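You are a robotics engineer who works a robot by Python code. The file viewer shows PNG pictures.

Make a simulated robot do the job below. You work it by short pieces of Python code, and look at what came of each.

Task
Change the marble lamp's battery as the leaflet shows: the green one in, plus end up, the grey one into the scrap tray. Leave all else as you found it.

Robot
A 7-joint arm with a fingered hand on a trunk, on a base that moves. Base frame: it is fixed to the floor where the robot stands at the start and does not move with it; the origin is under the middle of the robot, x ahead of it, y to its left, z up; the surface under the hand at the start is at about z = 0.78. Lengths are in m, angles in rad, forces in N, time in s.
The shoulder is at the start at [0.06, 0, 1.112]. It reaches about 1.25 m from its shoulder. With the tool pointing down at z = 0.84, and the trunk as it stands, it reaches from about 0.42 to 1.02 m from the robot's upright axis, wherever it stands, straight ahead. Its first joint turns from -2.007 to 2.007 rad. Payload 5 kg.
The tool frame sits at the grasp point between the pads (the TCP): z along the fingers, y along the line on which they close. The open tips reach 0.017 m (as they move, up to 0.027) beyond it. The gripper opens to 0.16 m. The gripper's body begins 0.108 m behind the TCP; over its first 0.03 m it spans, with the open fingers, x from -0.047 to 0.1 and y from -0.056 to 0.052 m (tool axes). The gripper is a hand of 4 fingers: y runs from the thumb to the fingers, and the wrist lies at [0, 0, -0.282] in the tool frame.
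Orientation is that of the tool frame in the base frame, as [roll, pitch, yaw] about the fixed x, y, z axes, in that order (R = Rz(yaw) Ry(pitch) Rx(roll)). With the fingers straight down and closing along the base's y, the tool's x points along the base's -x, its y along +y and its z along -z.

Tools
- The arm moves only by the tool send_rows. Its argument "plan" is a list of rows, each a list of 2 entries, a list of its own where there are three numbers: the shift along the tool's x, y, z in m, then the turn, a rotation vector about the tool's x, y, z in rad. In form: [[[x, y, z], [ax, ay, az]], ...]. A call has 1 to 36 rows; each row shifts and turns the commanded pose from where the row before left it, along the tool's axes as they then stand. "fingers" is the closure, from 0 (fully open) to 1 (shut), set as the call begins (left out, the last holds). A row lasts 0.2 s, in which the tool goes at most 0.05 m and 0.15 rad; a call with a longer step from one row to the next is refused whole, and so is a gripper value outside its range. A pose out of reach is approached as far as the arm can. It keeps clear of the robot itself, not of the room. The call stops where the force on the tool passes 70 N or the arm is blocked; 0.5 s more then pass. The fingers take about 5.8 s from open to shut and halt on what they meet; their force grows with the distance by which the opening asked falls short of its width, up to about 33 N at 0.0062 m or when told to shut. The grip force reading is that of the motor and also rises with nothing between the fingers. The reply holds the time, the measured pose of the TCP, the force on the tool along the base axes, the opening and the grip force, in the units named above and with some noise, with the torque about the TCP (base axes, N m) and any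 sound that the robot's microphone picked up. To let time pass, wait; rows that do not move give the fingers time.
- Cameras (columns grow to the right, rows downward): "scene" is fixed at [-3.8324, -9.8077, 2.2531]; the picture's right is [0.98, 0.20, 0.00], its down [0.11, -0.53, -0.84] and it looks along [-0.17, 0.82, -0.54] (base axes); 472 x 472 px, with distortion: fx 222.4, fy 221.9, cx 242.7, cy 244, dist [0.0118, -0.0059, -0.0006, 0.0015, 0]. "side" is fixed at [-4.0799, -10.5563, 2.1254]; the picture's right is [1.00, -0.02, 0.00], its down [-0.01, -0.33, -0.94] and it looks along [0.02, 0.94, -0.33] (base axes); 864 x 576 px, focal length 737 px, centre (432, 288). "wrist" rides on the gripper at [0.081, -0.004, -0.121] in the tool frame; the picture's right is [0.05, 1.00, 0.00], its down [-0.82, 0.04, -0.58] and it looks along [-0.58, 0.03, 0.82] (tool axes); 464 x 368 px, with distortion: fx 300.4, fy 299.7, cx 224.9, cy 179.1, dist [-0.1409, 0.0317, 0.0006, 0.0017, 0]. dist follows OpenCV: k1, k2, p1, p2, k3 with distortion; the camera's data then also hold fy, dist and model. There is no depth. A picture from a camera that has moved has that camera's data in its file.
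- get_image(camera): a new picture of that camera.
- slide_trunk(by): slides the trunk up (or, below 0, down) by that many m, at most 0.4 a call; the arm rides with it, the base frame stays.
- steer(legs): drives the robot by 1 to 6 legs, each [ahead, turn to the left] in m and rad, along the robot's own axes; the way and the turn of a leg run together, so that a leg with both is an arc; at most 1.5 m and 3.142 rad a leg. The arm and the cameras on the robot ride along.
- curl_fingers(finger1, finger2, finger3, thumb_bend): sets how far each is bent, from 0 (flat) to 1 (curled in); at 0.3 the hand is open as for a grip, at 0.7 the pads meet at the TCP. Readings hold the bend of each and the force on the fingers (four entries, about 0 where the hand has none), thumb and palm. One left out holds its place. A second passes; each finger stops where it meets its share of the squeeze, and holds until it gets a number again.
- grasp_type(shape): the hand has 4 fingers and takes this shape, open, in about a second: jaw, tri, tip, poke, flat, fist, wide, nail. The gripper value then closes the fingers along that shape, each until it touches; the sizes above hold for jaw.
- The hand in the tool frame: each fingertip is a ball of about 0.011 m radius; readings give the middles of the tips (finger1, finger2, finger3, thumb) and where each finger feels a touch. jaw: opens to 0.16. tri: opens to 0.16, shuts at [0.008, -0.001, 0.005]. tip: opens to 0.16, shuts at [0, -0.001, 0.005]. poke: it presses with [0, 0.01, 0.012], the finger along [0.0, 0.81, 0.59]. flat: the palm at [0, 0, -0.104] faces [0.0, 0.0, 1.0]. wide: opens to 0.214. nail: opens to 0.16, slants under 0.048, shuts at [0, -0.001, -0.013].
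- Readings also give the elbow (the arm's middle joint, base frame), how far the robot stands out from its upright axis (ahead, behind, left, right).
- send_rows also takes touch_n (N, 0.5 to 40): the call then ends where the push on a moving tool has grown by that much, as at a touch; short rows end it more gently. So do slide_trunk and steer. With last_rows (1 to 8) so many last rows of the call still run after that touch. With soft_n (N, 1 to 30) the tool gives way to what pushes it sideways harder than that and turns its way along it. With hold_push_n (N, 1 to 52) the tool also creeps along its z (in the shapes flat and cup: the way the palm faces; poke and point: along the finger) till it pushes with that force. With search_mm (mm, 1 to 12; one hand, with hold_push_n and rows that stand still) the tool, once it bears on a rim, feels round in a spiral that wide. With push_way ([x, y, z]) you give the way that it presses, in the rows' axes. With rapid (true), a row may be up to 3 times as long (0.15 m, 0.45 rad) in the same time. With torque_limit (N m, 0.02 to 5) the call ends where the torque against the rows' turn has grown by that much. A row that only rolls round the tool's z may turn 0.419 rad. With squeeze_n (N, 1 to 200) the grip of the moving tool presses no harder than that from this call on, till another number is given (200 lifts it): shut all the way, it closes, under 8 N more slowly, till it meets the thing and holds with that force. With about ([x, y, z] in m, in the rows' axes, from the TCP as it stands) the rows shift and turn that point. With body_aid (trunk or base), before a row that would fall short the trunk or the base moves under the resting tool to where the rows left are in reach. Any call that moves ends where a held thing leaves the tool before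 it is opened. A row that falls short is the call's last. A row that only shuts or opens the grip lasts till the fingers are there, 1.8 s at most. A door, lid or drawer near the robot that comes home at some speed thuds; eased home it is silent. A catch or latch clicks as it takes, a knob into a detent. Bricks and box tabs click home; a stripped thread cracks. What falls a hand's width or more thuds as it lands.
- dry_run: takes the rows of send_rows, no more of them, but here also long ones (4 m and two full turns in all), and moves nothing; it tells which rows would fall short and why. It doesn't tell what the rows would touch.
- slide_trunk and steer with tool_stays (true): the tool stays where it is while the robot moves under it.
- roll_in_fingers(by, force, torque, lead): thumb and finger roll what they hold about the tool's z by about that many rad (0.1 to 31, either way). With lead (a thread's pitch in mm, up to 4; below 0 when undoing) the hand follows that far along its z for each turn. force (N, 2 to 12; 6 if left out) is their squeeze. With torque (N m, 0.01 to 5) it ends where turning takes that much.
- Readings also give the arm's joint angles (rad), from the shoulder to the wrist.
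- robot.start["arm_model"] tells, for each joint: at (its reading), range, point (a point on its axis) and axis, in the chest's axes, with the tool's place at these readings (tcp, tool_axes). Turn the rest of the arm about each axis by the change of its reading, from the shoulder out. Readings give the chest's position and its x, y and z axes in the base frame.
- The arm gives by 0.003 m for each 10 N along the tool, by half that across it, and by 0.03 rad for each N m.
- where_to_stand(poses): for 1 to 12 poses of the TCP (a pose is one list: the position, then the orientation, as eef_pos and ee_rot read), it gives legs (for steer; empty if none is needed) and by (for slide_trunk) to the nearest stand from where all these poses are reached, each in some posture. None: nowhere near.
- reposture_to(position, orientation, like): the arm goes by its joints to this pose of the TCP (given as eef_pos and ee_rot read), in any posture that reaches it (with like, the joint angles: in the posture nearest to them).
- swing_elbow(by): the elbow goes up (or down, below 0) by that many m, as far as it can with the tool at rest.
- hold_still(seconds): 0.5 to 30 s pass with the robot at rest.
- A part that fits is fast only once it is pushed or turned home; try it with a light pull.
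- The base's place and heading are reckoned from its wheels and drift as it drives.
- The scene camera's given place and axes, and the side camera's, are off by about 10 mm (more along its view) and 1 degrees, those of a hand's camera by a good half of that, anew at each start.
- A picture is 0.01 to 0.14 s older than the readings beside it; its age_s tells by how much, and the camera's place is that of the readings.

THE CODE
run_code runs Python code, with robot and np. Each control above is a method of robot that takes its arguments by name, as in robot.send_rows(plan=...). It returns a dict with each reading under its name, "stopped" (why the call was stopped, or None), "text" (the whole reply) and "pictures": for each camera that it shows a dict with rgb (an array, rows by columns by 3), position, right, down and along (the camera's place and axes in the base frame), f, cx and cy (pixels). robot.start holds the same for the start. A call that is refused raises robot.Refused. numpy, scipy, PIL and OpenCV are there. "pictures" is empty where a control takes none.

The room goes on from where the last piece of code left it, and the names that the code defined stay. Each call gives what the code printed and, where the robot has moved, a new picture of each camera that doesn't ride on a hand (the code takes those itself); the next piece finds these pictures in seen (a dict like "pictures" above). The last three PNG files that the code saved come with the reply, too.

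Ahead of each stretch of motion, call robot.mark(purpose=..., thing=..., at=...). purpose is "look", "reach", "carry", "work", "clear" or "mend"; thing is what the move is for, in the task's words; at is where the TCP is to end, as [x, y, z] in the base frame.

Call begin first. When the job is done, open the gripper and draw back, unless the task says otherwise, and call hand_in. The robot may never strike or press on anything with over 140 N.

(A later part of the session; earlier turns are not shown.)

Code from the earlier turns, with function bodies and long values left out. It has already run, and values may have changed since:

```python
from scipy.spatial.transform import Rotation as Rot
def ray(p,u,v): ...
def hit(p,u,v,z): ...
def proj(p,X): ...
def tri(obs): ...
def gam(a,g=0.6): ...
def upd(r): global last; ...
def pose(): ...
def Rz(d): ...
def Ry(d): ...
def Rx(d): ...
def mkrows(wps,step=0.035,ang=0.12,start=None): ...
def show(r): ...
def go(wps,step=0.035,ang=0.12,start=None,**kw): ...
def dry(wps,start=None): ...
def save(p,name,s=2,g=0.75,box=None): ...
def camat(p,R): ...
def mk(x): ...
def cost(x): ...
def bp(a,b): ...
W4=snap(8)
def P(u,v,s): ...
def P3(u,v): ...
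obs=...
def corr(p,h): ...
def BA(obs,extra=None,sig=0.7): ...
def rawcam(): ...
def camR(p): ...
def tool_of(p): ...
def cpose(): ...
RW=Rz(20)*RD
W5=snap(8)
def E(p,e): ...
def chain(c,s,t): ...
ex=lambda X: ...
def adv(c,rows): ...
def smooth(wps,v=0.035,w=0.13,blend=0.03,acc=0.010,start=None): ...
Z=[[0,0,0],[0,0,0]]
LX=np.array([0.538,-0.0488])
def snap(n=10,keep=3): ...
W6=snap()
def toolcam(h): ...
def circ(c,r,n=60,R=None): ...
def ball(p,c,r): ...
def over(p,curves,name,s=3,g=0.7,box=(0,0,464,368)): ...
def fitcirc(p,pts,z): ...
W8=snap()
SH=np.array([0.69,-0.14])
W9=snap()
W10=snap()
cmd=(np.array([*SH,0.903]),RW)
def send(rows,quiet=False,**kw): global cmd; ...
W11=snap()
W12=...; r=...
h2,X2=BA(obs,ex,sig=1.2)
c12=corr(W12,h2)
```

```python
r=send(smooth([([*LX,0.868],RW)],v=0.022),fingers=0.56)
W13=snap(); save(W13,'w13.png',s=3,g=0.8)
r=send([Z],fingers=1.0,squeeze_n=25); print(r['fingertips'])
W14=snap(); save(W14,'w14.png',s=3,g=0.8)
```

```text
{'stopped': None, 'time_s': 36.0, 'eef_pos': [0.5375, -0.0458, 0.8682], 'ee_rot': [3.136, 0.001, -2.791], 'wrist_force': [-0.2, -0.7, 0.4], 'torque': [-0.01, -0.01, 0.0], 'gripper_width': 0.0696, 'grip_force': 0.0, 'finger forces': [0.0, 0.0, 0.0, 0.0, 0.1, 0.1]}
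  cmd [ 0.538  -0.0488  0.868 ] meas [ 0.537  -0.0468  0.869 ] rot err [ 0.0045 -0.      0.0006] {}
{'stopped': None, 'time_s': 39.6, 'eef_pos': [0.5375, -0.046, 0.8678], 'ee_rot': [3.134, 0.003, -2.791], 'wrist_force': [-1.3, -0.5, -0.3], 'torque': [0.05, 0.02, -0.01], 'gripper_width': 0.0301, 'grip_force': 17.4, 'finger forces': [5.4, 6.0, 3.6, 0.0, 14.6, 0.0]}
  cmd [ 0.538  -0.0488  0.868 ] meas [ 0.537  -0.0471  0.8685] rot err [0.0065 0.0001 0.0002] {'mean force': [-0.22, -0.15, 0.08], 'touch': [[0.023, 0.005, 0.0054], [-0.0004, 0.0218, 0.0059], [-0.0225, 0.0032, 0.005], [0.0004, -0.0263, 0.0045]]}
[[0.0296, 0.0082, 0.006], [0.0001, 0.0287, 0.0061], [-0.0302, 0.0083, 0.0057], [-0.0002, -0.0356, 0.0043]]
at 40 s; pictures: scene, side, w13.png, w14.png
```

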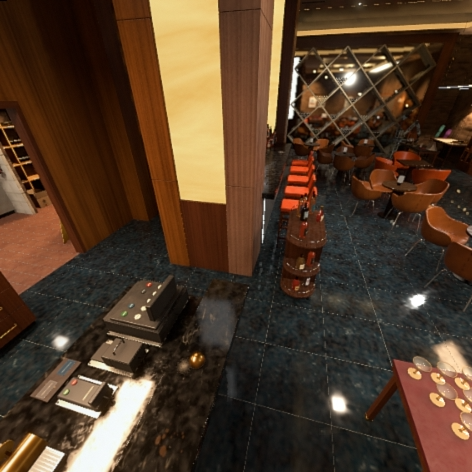

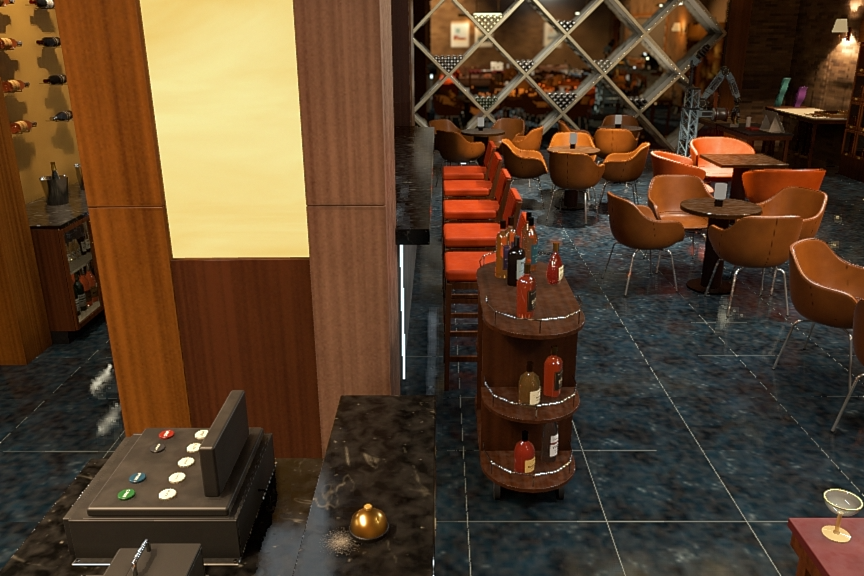

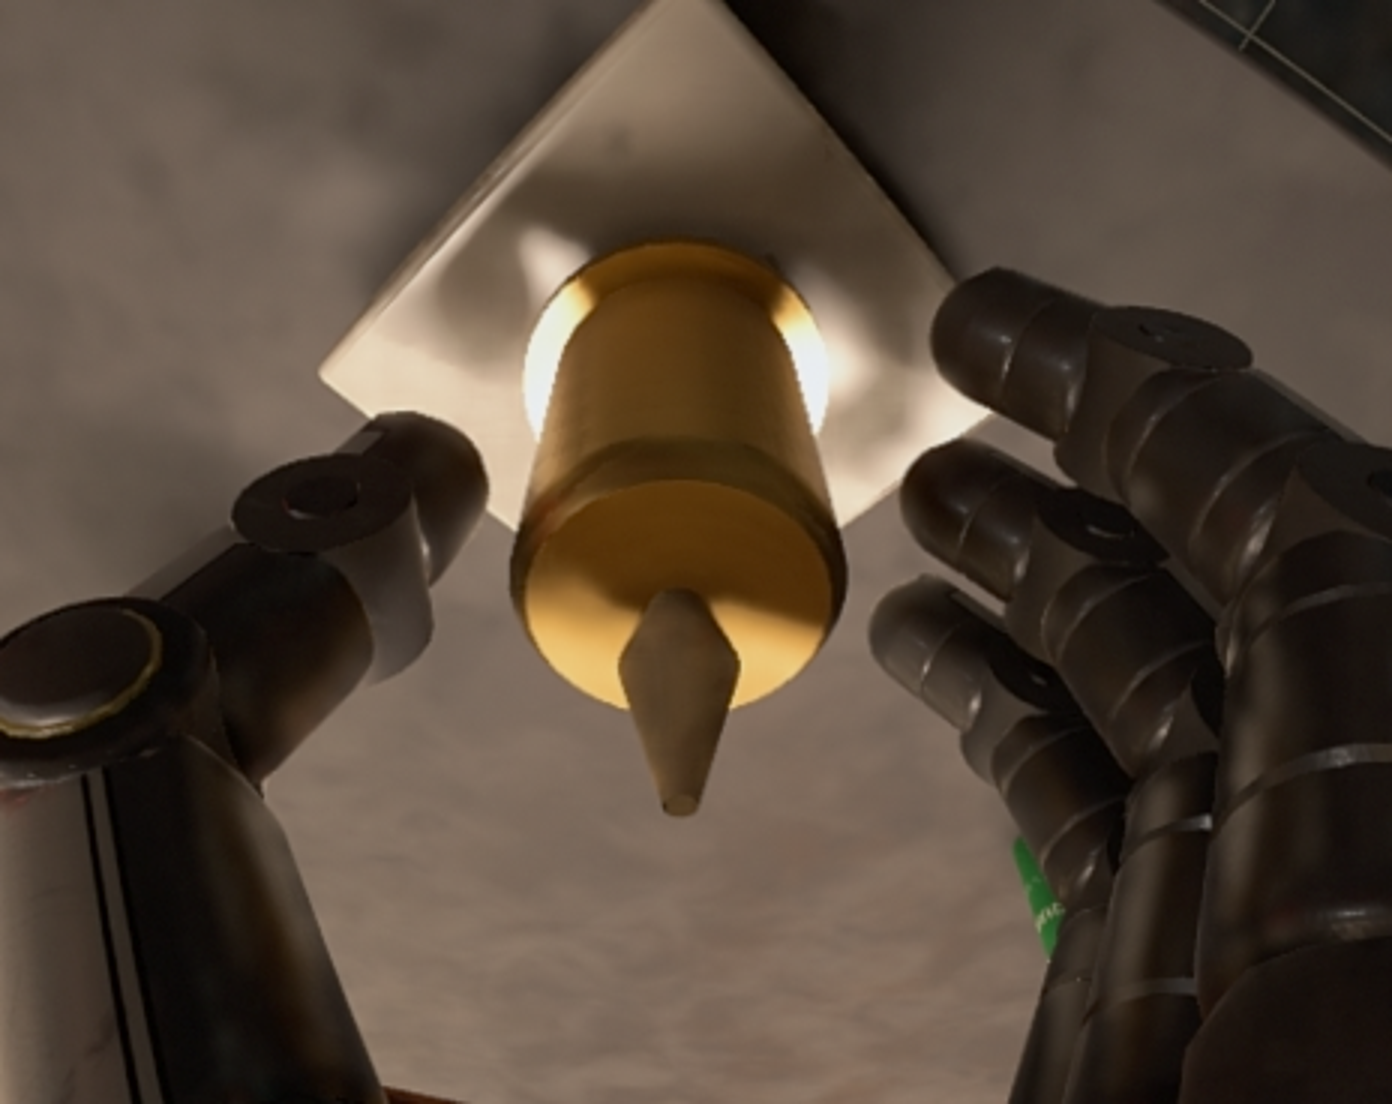

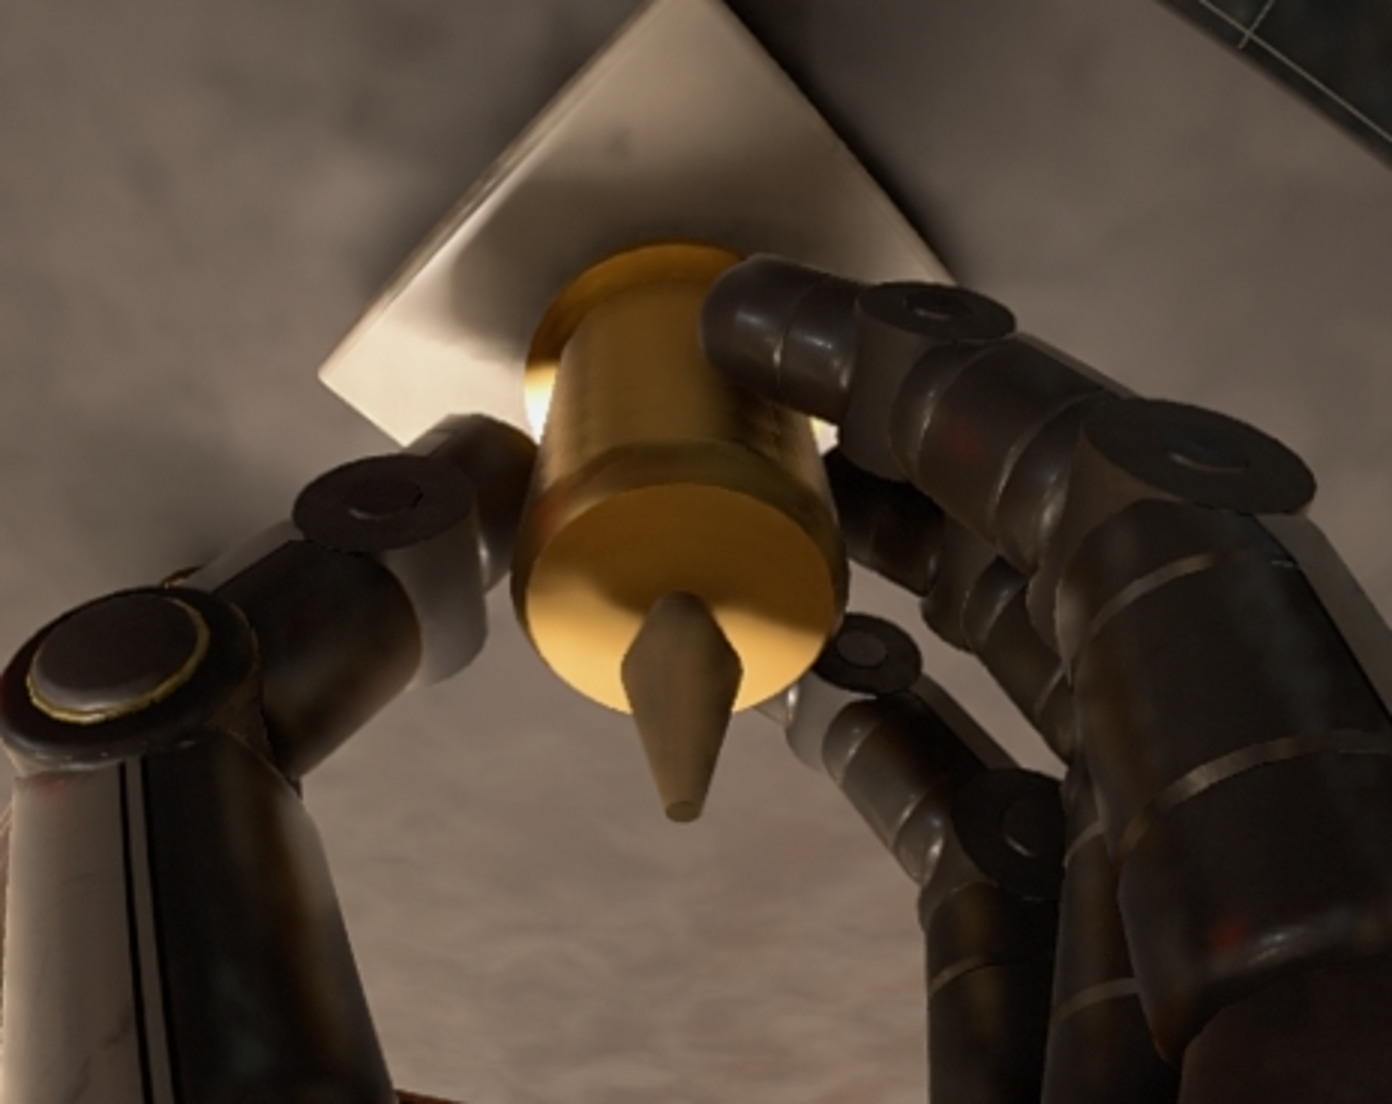

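```python
robot.mark(purpose='work',thing='light unit',at=[*LX,0.955])
r=send([Z]+[[[0,0,-0.002],[0,0,0]]]*6); print(r['text'])
W15=snap(); save(W15,'w15.png',s=3,g=0.8)
```

```text
{'stopped': None, 'time_s': 41.5, 'eef_pos': [0.5369, -0.0458, 0.8798], 'ee_rot': [3.137, 0.004, -2.791], 'wrist_force': [-0.3, -0.2, -0.9], 'torque': [-0.01, -0.03, 0.0], 'gripper_width': 0.0296, 'grip_force': 22.1, 'finger forces': [6.0, 7.1, 4.7, 0.0, 15.6, 0.0]}
  cmd [ 0.538  -0.0488  0.88  ] meas [ 0.5368 -0.047   0.8809] rot err [ 0.0033 -0.0012 -0.    ] {'touch': [[0.0234, 0.0049, 0.0054], [-0.0001, 0.0209, 0.006], [-0.0229, 0.0046, 0.0048], [0.0002, -0.0259, 0.0043]], 'heard': 'pop'}
time_s: 41.5
eef_pos: [0.5369, -0.0458, 0.8798]
ee_rot: [3.137, 0.004, -2.791]
wrist_force: [-0.3, -0.2, -0.9]
torque: [-0.01, -0.03, 0.0]
gripper_width: 0.0296
grip_force: 22.1
shape: jaw
bend: [0.7, 0.61, 0.71, 0.58]
finger forces: [6.0, 7.1, 4.7, 0.0, 15.6, 0.0]
fingertips: [[0.0296, 0.0082, 0.006], [0.0001, 0.0287, 0.0061], [-0.0295, 0.0083, 0.0057], [-0.0002, -0.0356, 0.0043]]
touch: [[0.0234, 0.0049, 0.0054], [-0.0001, 0.0209, 0.006], [-0.0229, 0.0046, 0.0048], [0.0002, -0.0259, 0.0043]]
joint angles: [0.311, 0.412, 0.243, 2.278, -0.202, 0.471, -1.829]
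elbow: [0.2901, -0.065, 1.5521]
joints allow a turn about the tool's z of: [6.109, -2.094]
trunk travel left (down, up): [-0.468, 0.522]
robot x, y, heading: [-0.0013, -0.0018, -0.0]
stands out: [0.594, 0.31, 0.35, 0.35]
chest position: [0.0011, 0.0006, 1.1126]
chest axes: [[1.0, 0.0, -0.0001], [0.0, 1.0, 0.0], [0.0001, 0.0, 1.0]]
heard: pop
at 41 s; pictures: scene, side, w15.png
```

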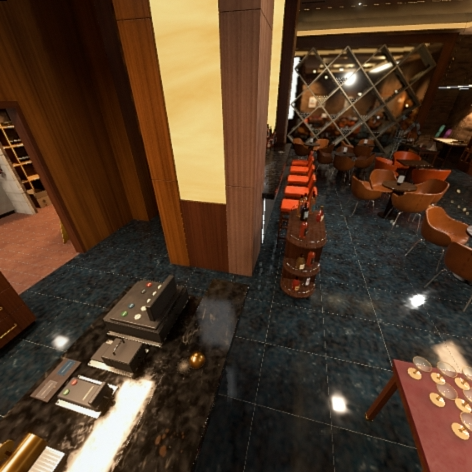

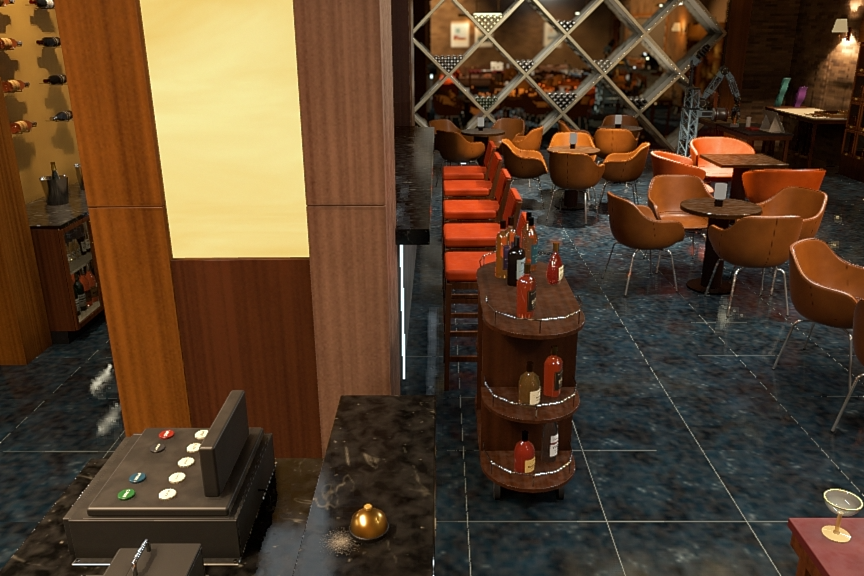

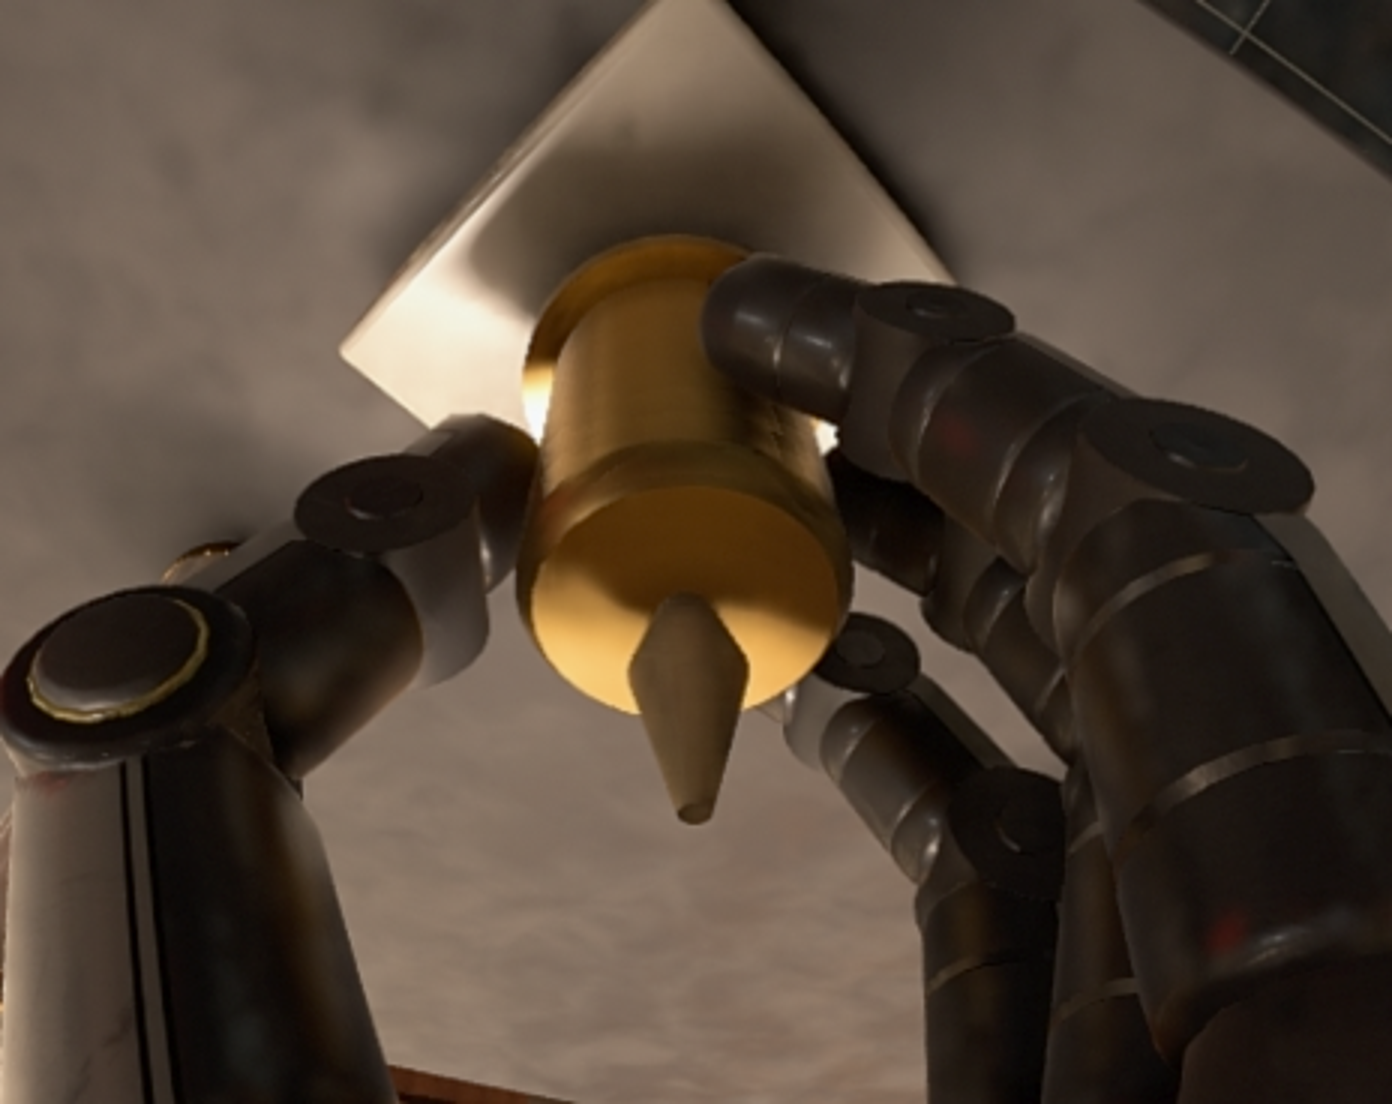

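```python
LU=np.array([0.68,0.03])
robot.mark(purpose='carry',thing='light unit',at=[*LU,0.83])
r=send(smooth([([*LX,0.962],RW)],v=0.014,acc=0.007))
W16=snap(); save(W16,'w16.png',s=3,g=0.8)
```

```text
{'stopped': None, 'time_s': 44.1, 'eef_pos': [0.5388, -0.0472, 0.9619], 'ee_rot': [3.137, 0.004, -2.791], 'wrist_force': [-0.6, -0.4, -0.6], 'torque': [0.0, 0.0, 0.0], 'gripper_width': 0.0292, 'grip_force': 25.3, 'finger forces': [8.0, 9.4, 6.2, 0.0, 21.6, 0.0]}
  cmd [ 0.538  -0.0488  0.962 ] meas [ 0.5385 -0.0484  0.9628] rot err [ 0.0053 -0.002   0.0015] {'touch': [[0.0229, 0.0049, 0.0066], [0.0, 0.0216, 0.0062], [-0.0224, 0.0041, 0.0048], [-0.0004, -0.0265, 0.0041]]}
at 44 s; pictures: scene, side, w16.png
```

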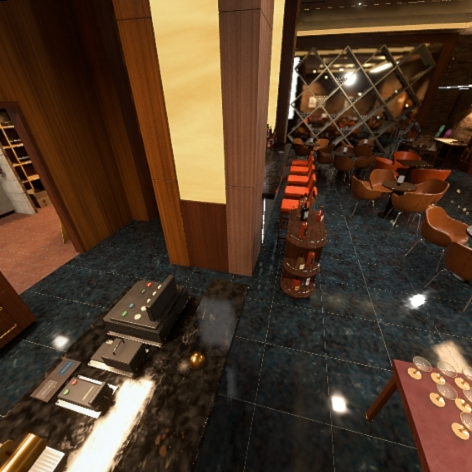

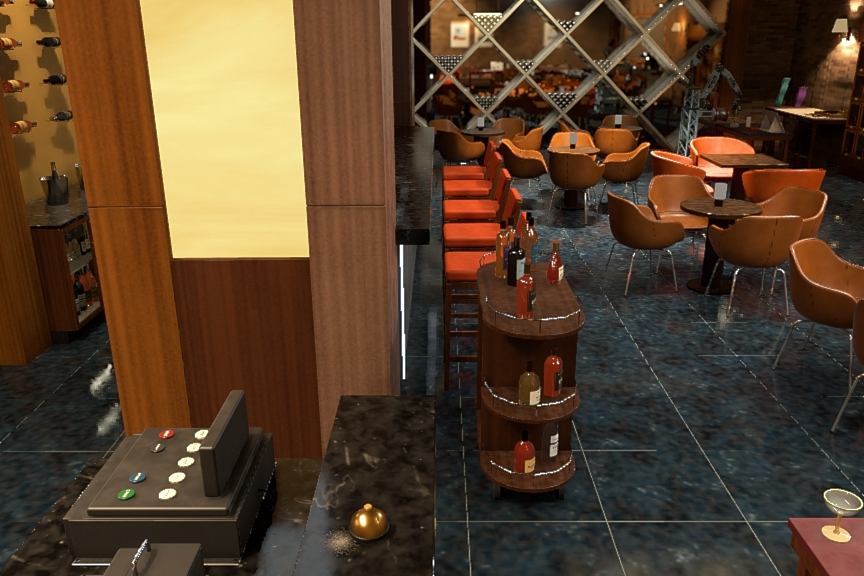

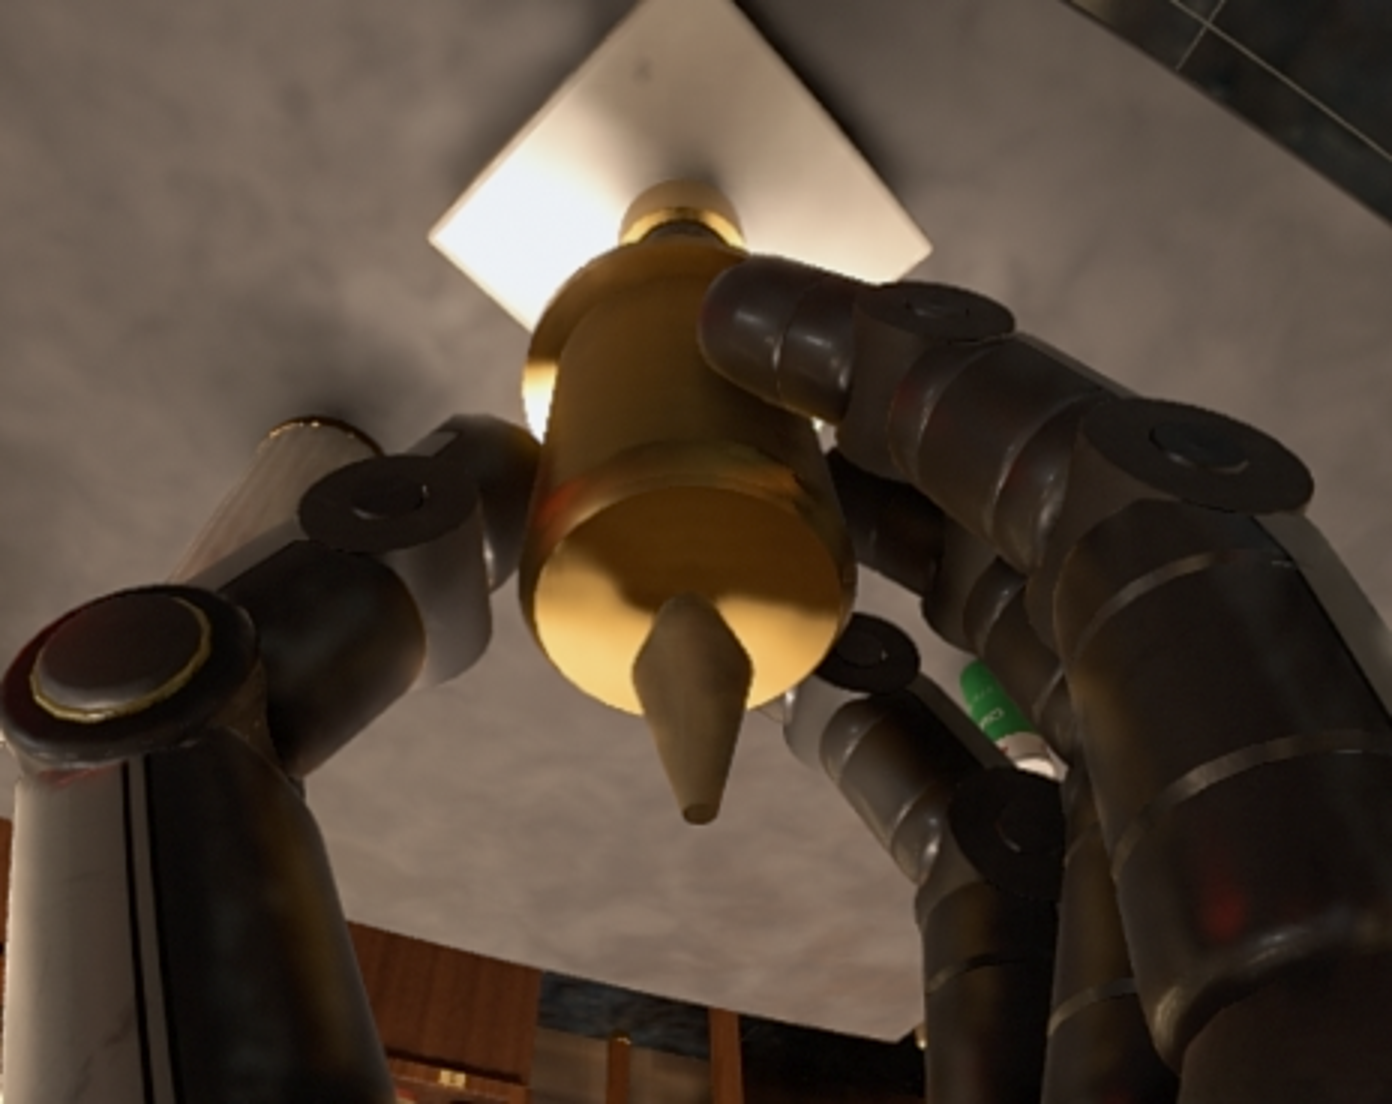

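```python
r=send(smooth([([0.665,0.022,0.96],RW),([*LU,0.845],RW)],v=0.035,blend=0.06))
W17=snap(); save(W17,'w17.png',s=2,g=0.8)
r=send([[[0,0,0.004],[0,0,0]]]*2+[[[0,0,0.002],[0,0,0]]]*9,touch_n=3)
W18=snap(); save(W18,'w18.png',s=2,g=0.8)
```

```text
{'stopped': None, 'time_s': 46.8, 'eef_pos': [0.68, 0.0333, 0.8436], 'ee_rot': [3.139, 0.001, -2.794], 'wrist_force': [0.5, 0.0, -1.2], 'torque': [0.03, 0.02, 0.03], 'gripper_width': 0.0295, 'grip_force': 25.6, 'finger forces': [7.5, 10.7, 6.3, 0.1, 22.4, 0.1]}
  cmd [0.68  0.03  0.845] meas [0.68   0.0316 0.8446] rot err [ 0.0038 -0.0009  0.0017] {'touch': [[0.0228, 0.0058, 0.0072], [-0.0004, 0.0208, 0.0063], [-0.0236, 0.0042, 0.0052], [0.0004, -0.0263, 0.0035]]}
{'stopped': "stopped in row 10: the force on the tool changed by as much as was asked; the commanded pose now lies on the row's line, as far along as the tool got", 'time_s': 49.2, 'eef_pos': [0.6801, 0.032, 0.8276], 'ee_rot': [3.137, 0.004, -2.791], 'wrist_force': [0.9, -0.1, -2.3], 'torque': [0.01, 0.01, -0.02], 'gripper_width': 0.0297, 'grip_force': 24.8, 'finger forces': [7.9, 11.0, 6.7, 0.0, 23.0, 0.0]}
  cmd [0.68   0.03   0.8276] meas [0.6792 0.0312 0.8286] rot err [ 0.0044 -0.0024  0.0017] {'touch': [[0.0233, 0.0042, 0.0052], [0.0, 0.0207, 0.0058], [-0.0235, 0.0047, 0.0054], [0.0002, -0.0257, 0.0043]]}
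at 49 s; pictures: scene, side, w17.png, w18.png
```

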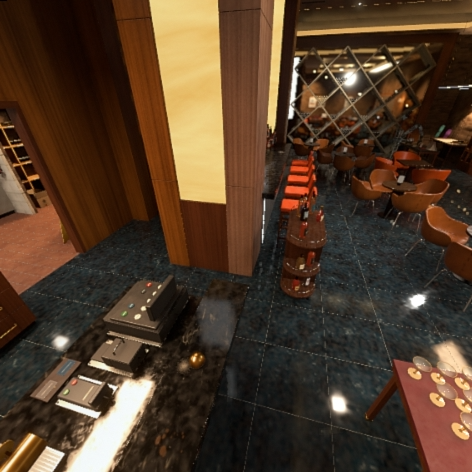

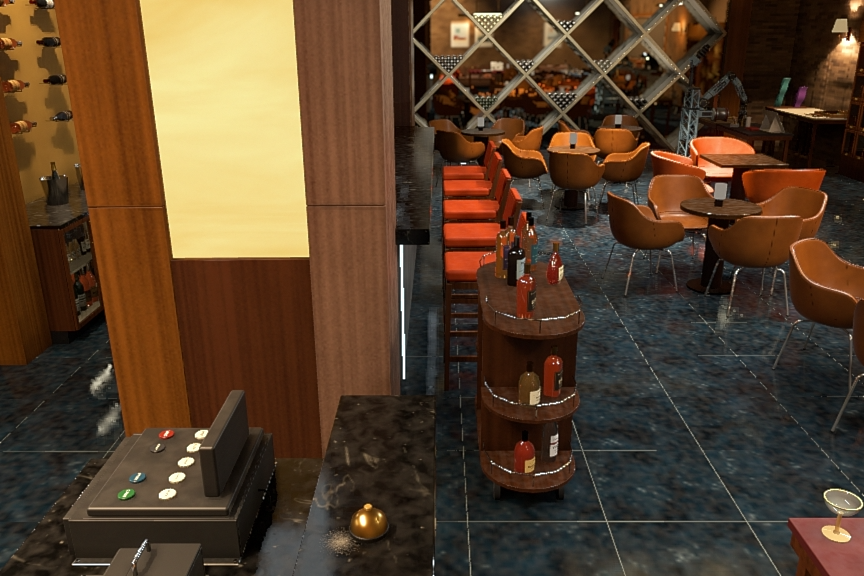

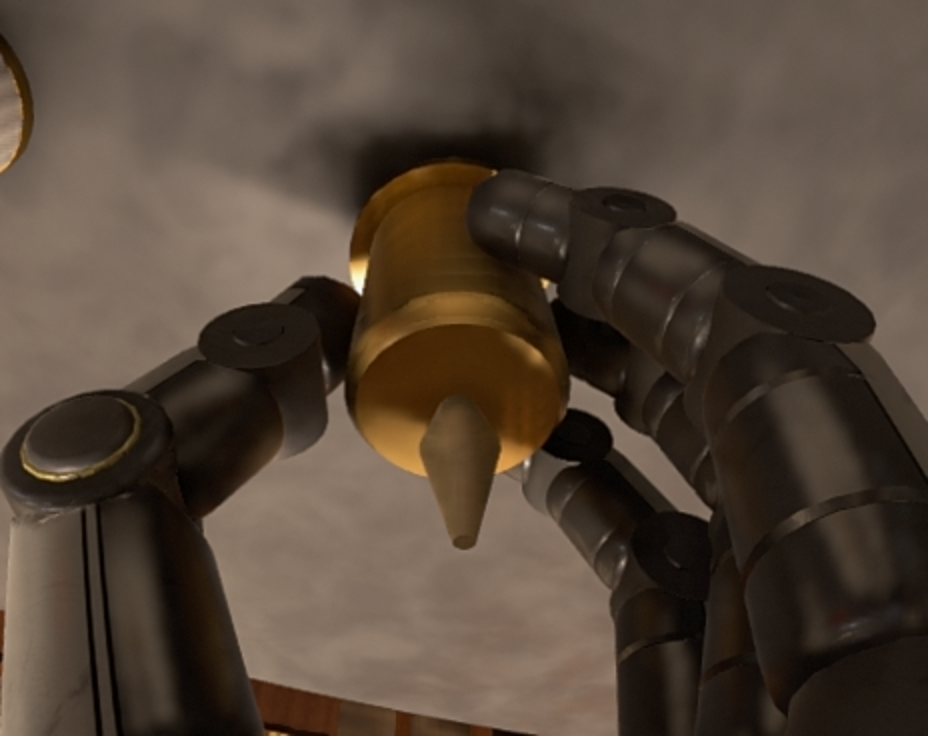

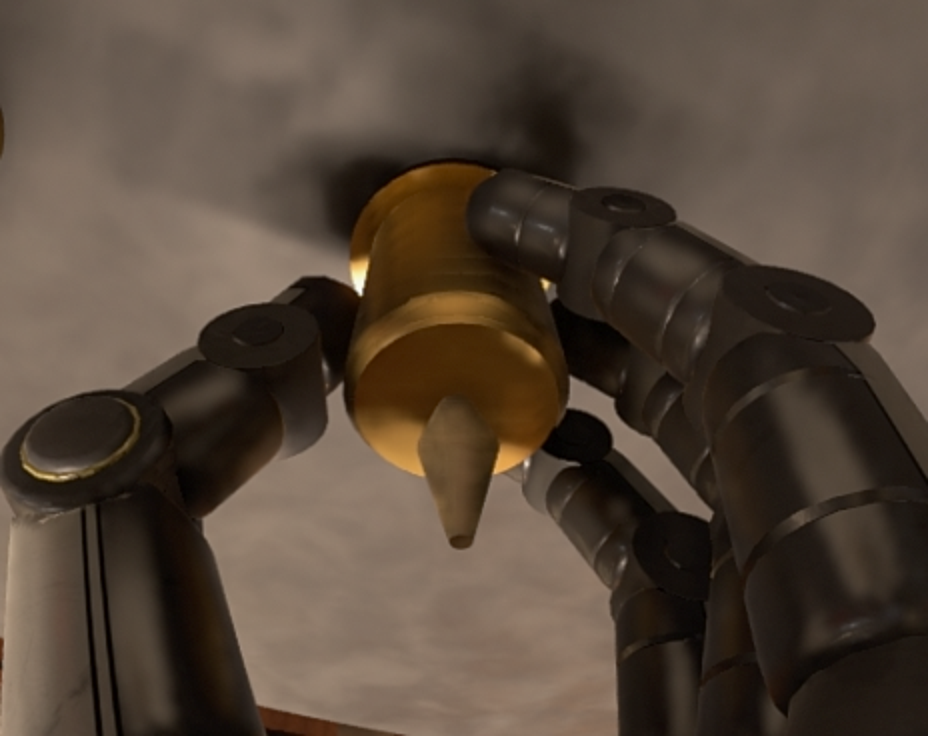

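```python
LUZ=cmd[0][2]
robot.mark(purpose='clear',thing='light unit',at=[*LU,0.92])
r=send([Z],fingers=0.56)
W19=snap(); save(W19,'w19.png',s=3,g=0.8)
RB=RW*Rot.from_rotvec([-0.039,0,0])
if max(r['finger forces'])<0.5:
    robot.mark(purpose='reach',thing='grey battery',at=[*LX,0.872])
    r=send(smooth([([*LU,0.935],RW),([*LX,0.935],RW),([*LX,0.922],RB)],v=0.03,blend=0.025)+[Z])
    W20=snap(); save(W20,'w20.png',s=3,g=0.8)
```

```text
{'stopped': None, 'time_s': 51.7, 'eef_pos': [0.6802, 0.032, 0.8275], 'ee_rot': [3.137, 0.004, -2.791], 'wrist_force': [0.6, -0.7, 0.5], 'torque': [0.01, -0.03, -0.02], 'gripper_width': 0.0714, 'grip_force': 0.0, 'finger forces': [0.0, 0.0, 0.0, 0.0, 0.1, 0.1]}
  cmd [0.68   0.03   0.8276] meas [0.6793 0.0311 0.8283] rot err [ 0.004  -0.0025  0.0015] {'mean force': [-0.13, -0.15, 0.15]}
{'stopped': None, 'time_s': 54.9, 'eef_pos': [0.5381, -0.0462, 0.922], 'ee_rot': [3.098, 0.002, -2.79], 'wrist_force': [-0.6, -0.5, -0.6], 'torque': [-0.01, 0.02, 0.0], 'gripper_width': 0.0705, 'grip_force': 0.0, 'finger forces': [0.0, 0.1, 0.0, 0.1, 0.0, 0.1]}
  cmd [ 0.538  -0.0488  0.922 ] meas [ 0.5386 -0.0476  0.9238] rot err [0.0051 0.0003 0.0025] {}
at 55 s; pictures: scene, side, w19.png, w20.png
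```

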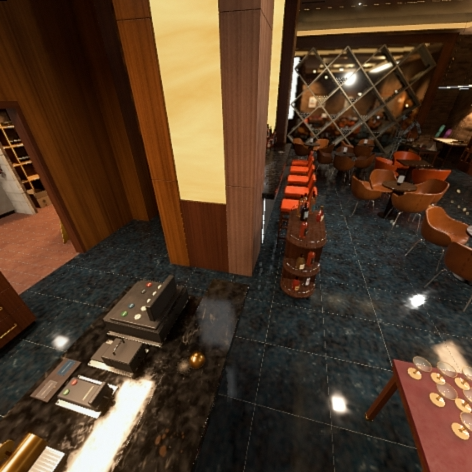

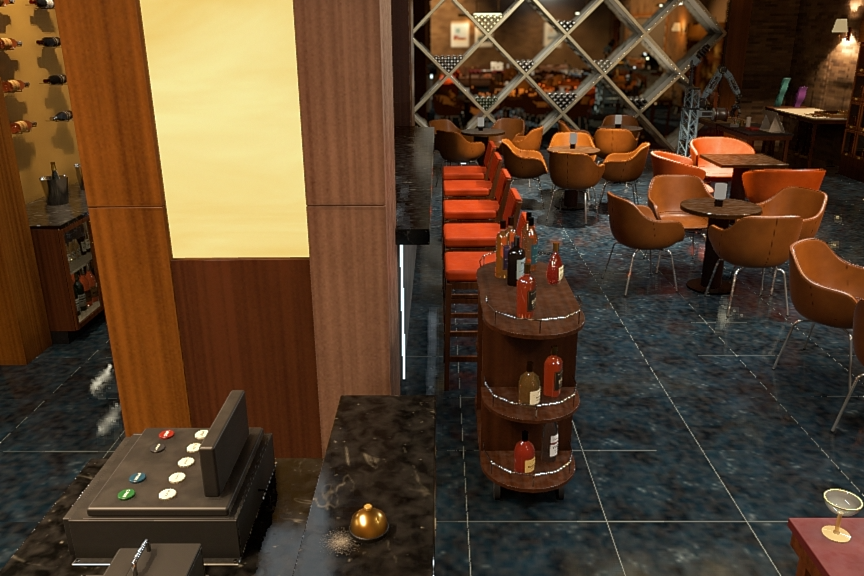

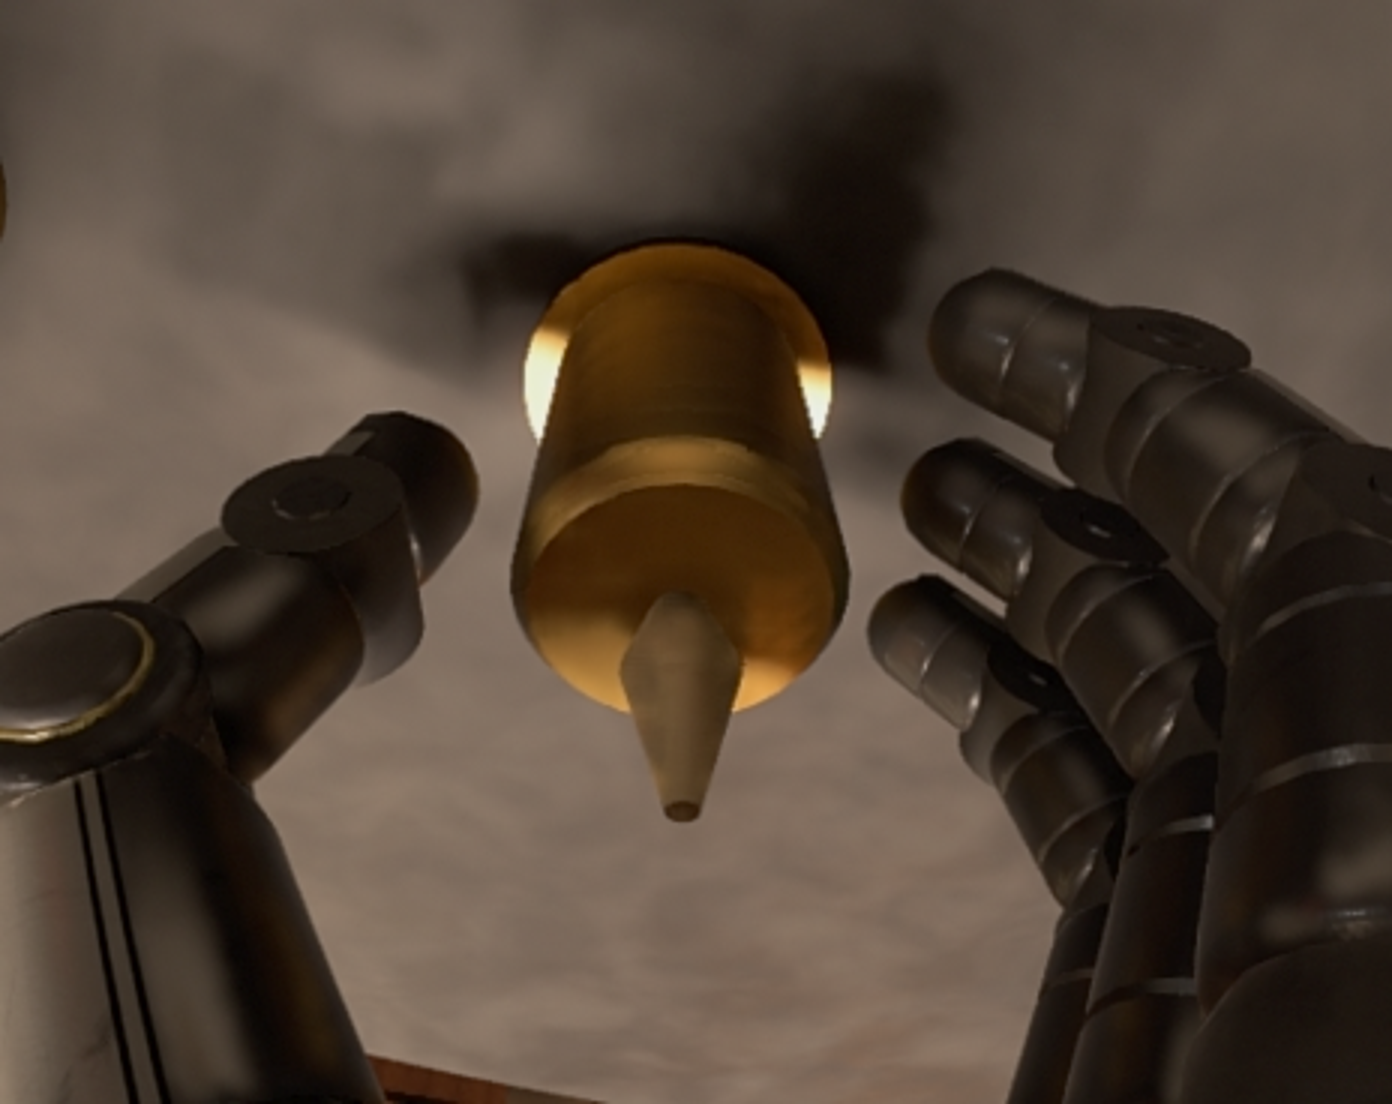

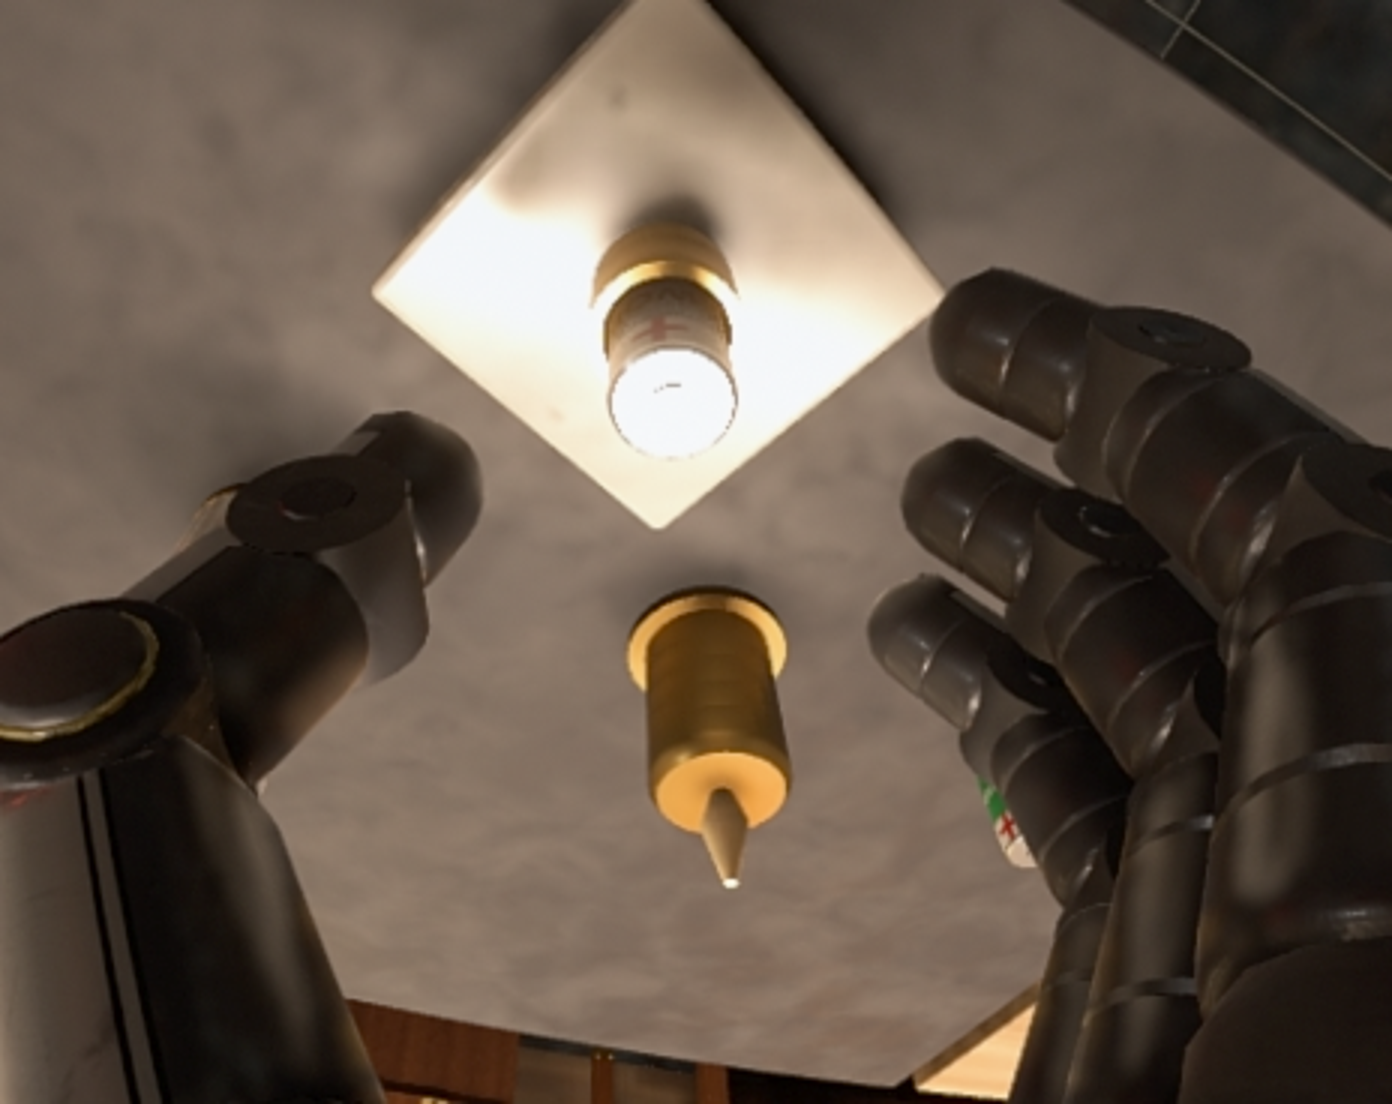

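```python
h=h2; tc=toolcam(h)
c20=corr(W20,h)
print([hit(c20,*P(u,v,3),0.8185) for u,v in [(371,293),(947,295),(658,532)]])
for z in [0.875,0.88,0.883,0.886]: print(z,fitcirc(c20,[P(u,v,3) for u,v in [(609,402),(738,402),(673,347),(673,460)]],z))
for z in [0.84,0.845,0.85]: print(z,fitcirc(c20,[P(u,v,3) for u,v in [(590,310),(742,305),(667,260)]],z),fitcirc(c20,[P(u,v,3) for u,v in [(603,335),(732,332),(667,277)]],z))
print(fitcirc(c20,[P(u,v,3) for u,v in [(595,280),(735,280),(665,222)]],0.8185))
c5=corr(W5,h)
for z in [0.84,0.845,0.85]: print(z,fitcirc(c5,[P(295*12+u,180*12+v,12) for u,v in [(298,555),(502,520),(420,461),(380,617)]],z))
print(fitcirc(c5,[P(295*12+u,180*12+v,12) for u,v in [(175,215),(270,132),(360,180)]],0.779))
print('LU top in tool', [ (z,fitcirc(tc,[P(u,v,3) for u,v in [(527,600),(834,600),(680,483),(620,711),(740,711)]],z)) for z in (-0.018,-0.02,-0.022)])
save(W20,'w20.png',s=10,g=1.0,box=(180,60,270,165))
```

```text
[array([ 0.5663, -0.1211,  0.8185]), array([0.5115, 0.0216, 0.8185]), array([ 0.6115, -0.0221,  0.8185])]
0.875 (array([ 0.5431, -0.0475,  0.0135]), np.float64(0.00012794728762254882))
0.88 (array([ 0.5407, -0.0487,  0.0131]), np.float64(0.00012419127633509636))
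0.883 (array([ 0.5394, -0.0494,  0.0129]), np.float64(0.00012193766956813783))
0.886 (array([ 0.538 , -0.0501,  0.0127]), np.float64(0.00011968406280783717))
0.84 (array([ 0.5431, -0.0477,  0.02  ]), np.float64(3.525350913968772e-10)) (array([ 0.5429, -0.0475,  0.0158]), np.float64(1.3690437672408962e-14))
0.845 (array([ 0.5412, -0.0486,  0.0195]), np.float64(3.4394113945790394e-10)) (array([ 0.541 , -0.0485,  0.0154]), np.float64(1.3164816459187989e-14))
0.85 (array([ 0.5393, -0.0496,  0.0191]), np.float64(3.3534849550043155e-10)) (array([ 0.5391, -0.0495,  0.015 ]), np.float64(1.263746052249104e-14))
(array([ 0.539 , -0.049 ,  0.0185]), np.float64(3.7248329420869197e-13))
0.84 (array([0.6888, 0.1731, 0.0128]), np.float64(0.00037280206449960725))
0.845 (array([0.6851, 0.1689, 0.0126]), np.float64(0.00036674855950076697))
0.85 (array([0.6815, 0.1647, 0.0124]), np.float64(0.00036069505453846865))
(array([0.6867, 0.1704, 0.0126]), np.float64(1.1213252548714081e-14))
LU top in tool [(-0.018, (array([-0.0051, -0.0025,  0.0233]), np.float64(0.00012245372940328236))), (-0.02, (array([-0.0034, -0.0026,  0.0229]), np.float64(0.00012010132450520489))), (-0.022, (array([-0.0017, -0.0026,  0.0224]), np.float64(0.00011774891960765477)))]
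at 55 s; pictures: w20.png
```

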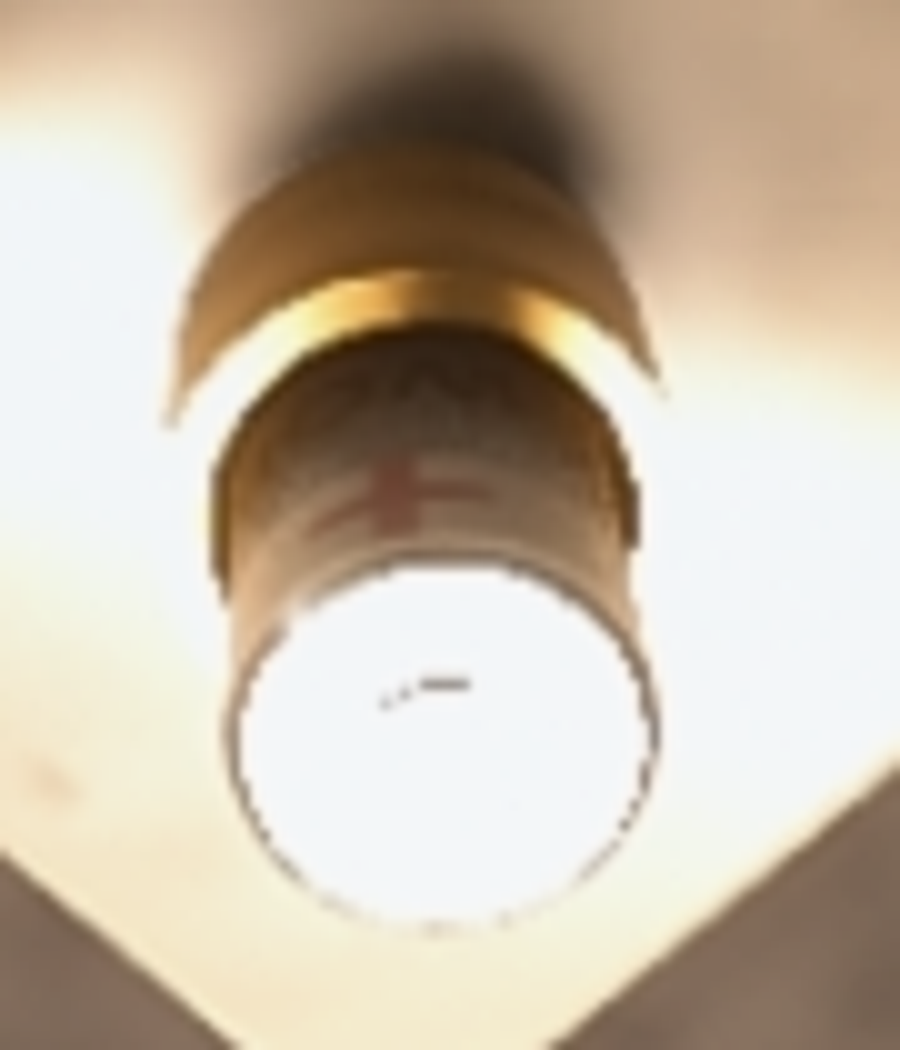

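```python
r=send(smooth([([*LX,0.878],RB)],v=0.014),fingers=0.72)
W21=snap(); save(W21,'w21.png',s=3,g=0.8)
r=send([Z],fingers=1.0,squeeze_n=10); print(r['fingertips'])
W22=snap(); save(W22,'w22.png',s=3,g=0.8)
```

```text
{'stopped': None, 'time_s': 56.3, 'eef_pos': [0.5377, -0.0451, 0.8784], 'ee_rot': [3.098, 0.002, -2.79], 'wrist_force': [0.2, 0.4, 0.5], 'torque': [0.0, -0.01, -0.03], 'gripper_width': 0.0445, 'grip_force': 0.0, 'finger forces': [0.0, 0.1, 0.1, 0.0, 0.0, 0.0]}
  cmd [ 0.538  -0.0488  0.878 ] meas [ 0.5374 -0.0465  0.8776] rot err [ 0.0061 -0.0002  0.0034] {}
{'stopped': None, 'time_s': 59.4, 'eef_pos': [0.538, -0.0455, 0.8782], 'ee_rot': [3.098, 0.002, -2.79], 'wrist_force': [0.7, -1.7, -0.2], 'torque': [-0.02, -0.02, -0.03], 'gripper_width': 0.0151, 'grip_force': 9.7, 'finger forces': [0.0, 3.6, 0.0, 0.1, 5.3, 0.1]}
  cmd [ 0.538  -0.0488  0.878 ] meas [ 0.5376 -0.0468  0.8775] rot err [ 0.0055 -0.0009  0.0037] {'mean force': [0.09, -0.56, 0.07], 'touch': [None, [-0.0004, 0.0128, 0.005], None, [0.0004, -0.0121, 0.0044]]}
[[0.0301, 0.005, 0.0038], [0.0009, 0.0227, 0.0055], [-0.0304, 0.002, 0.0029], [-0.0006, -0.0226, 0.0026]]
at 59 s; pictures: scene, side, w21.png, w22.png
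```

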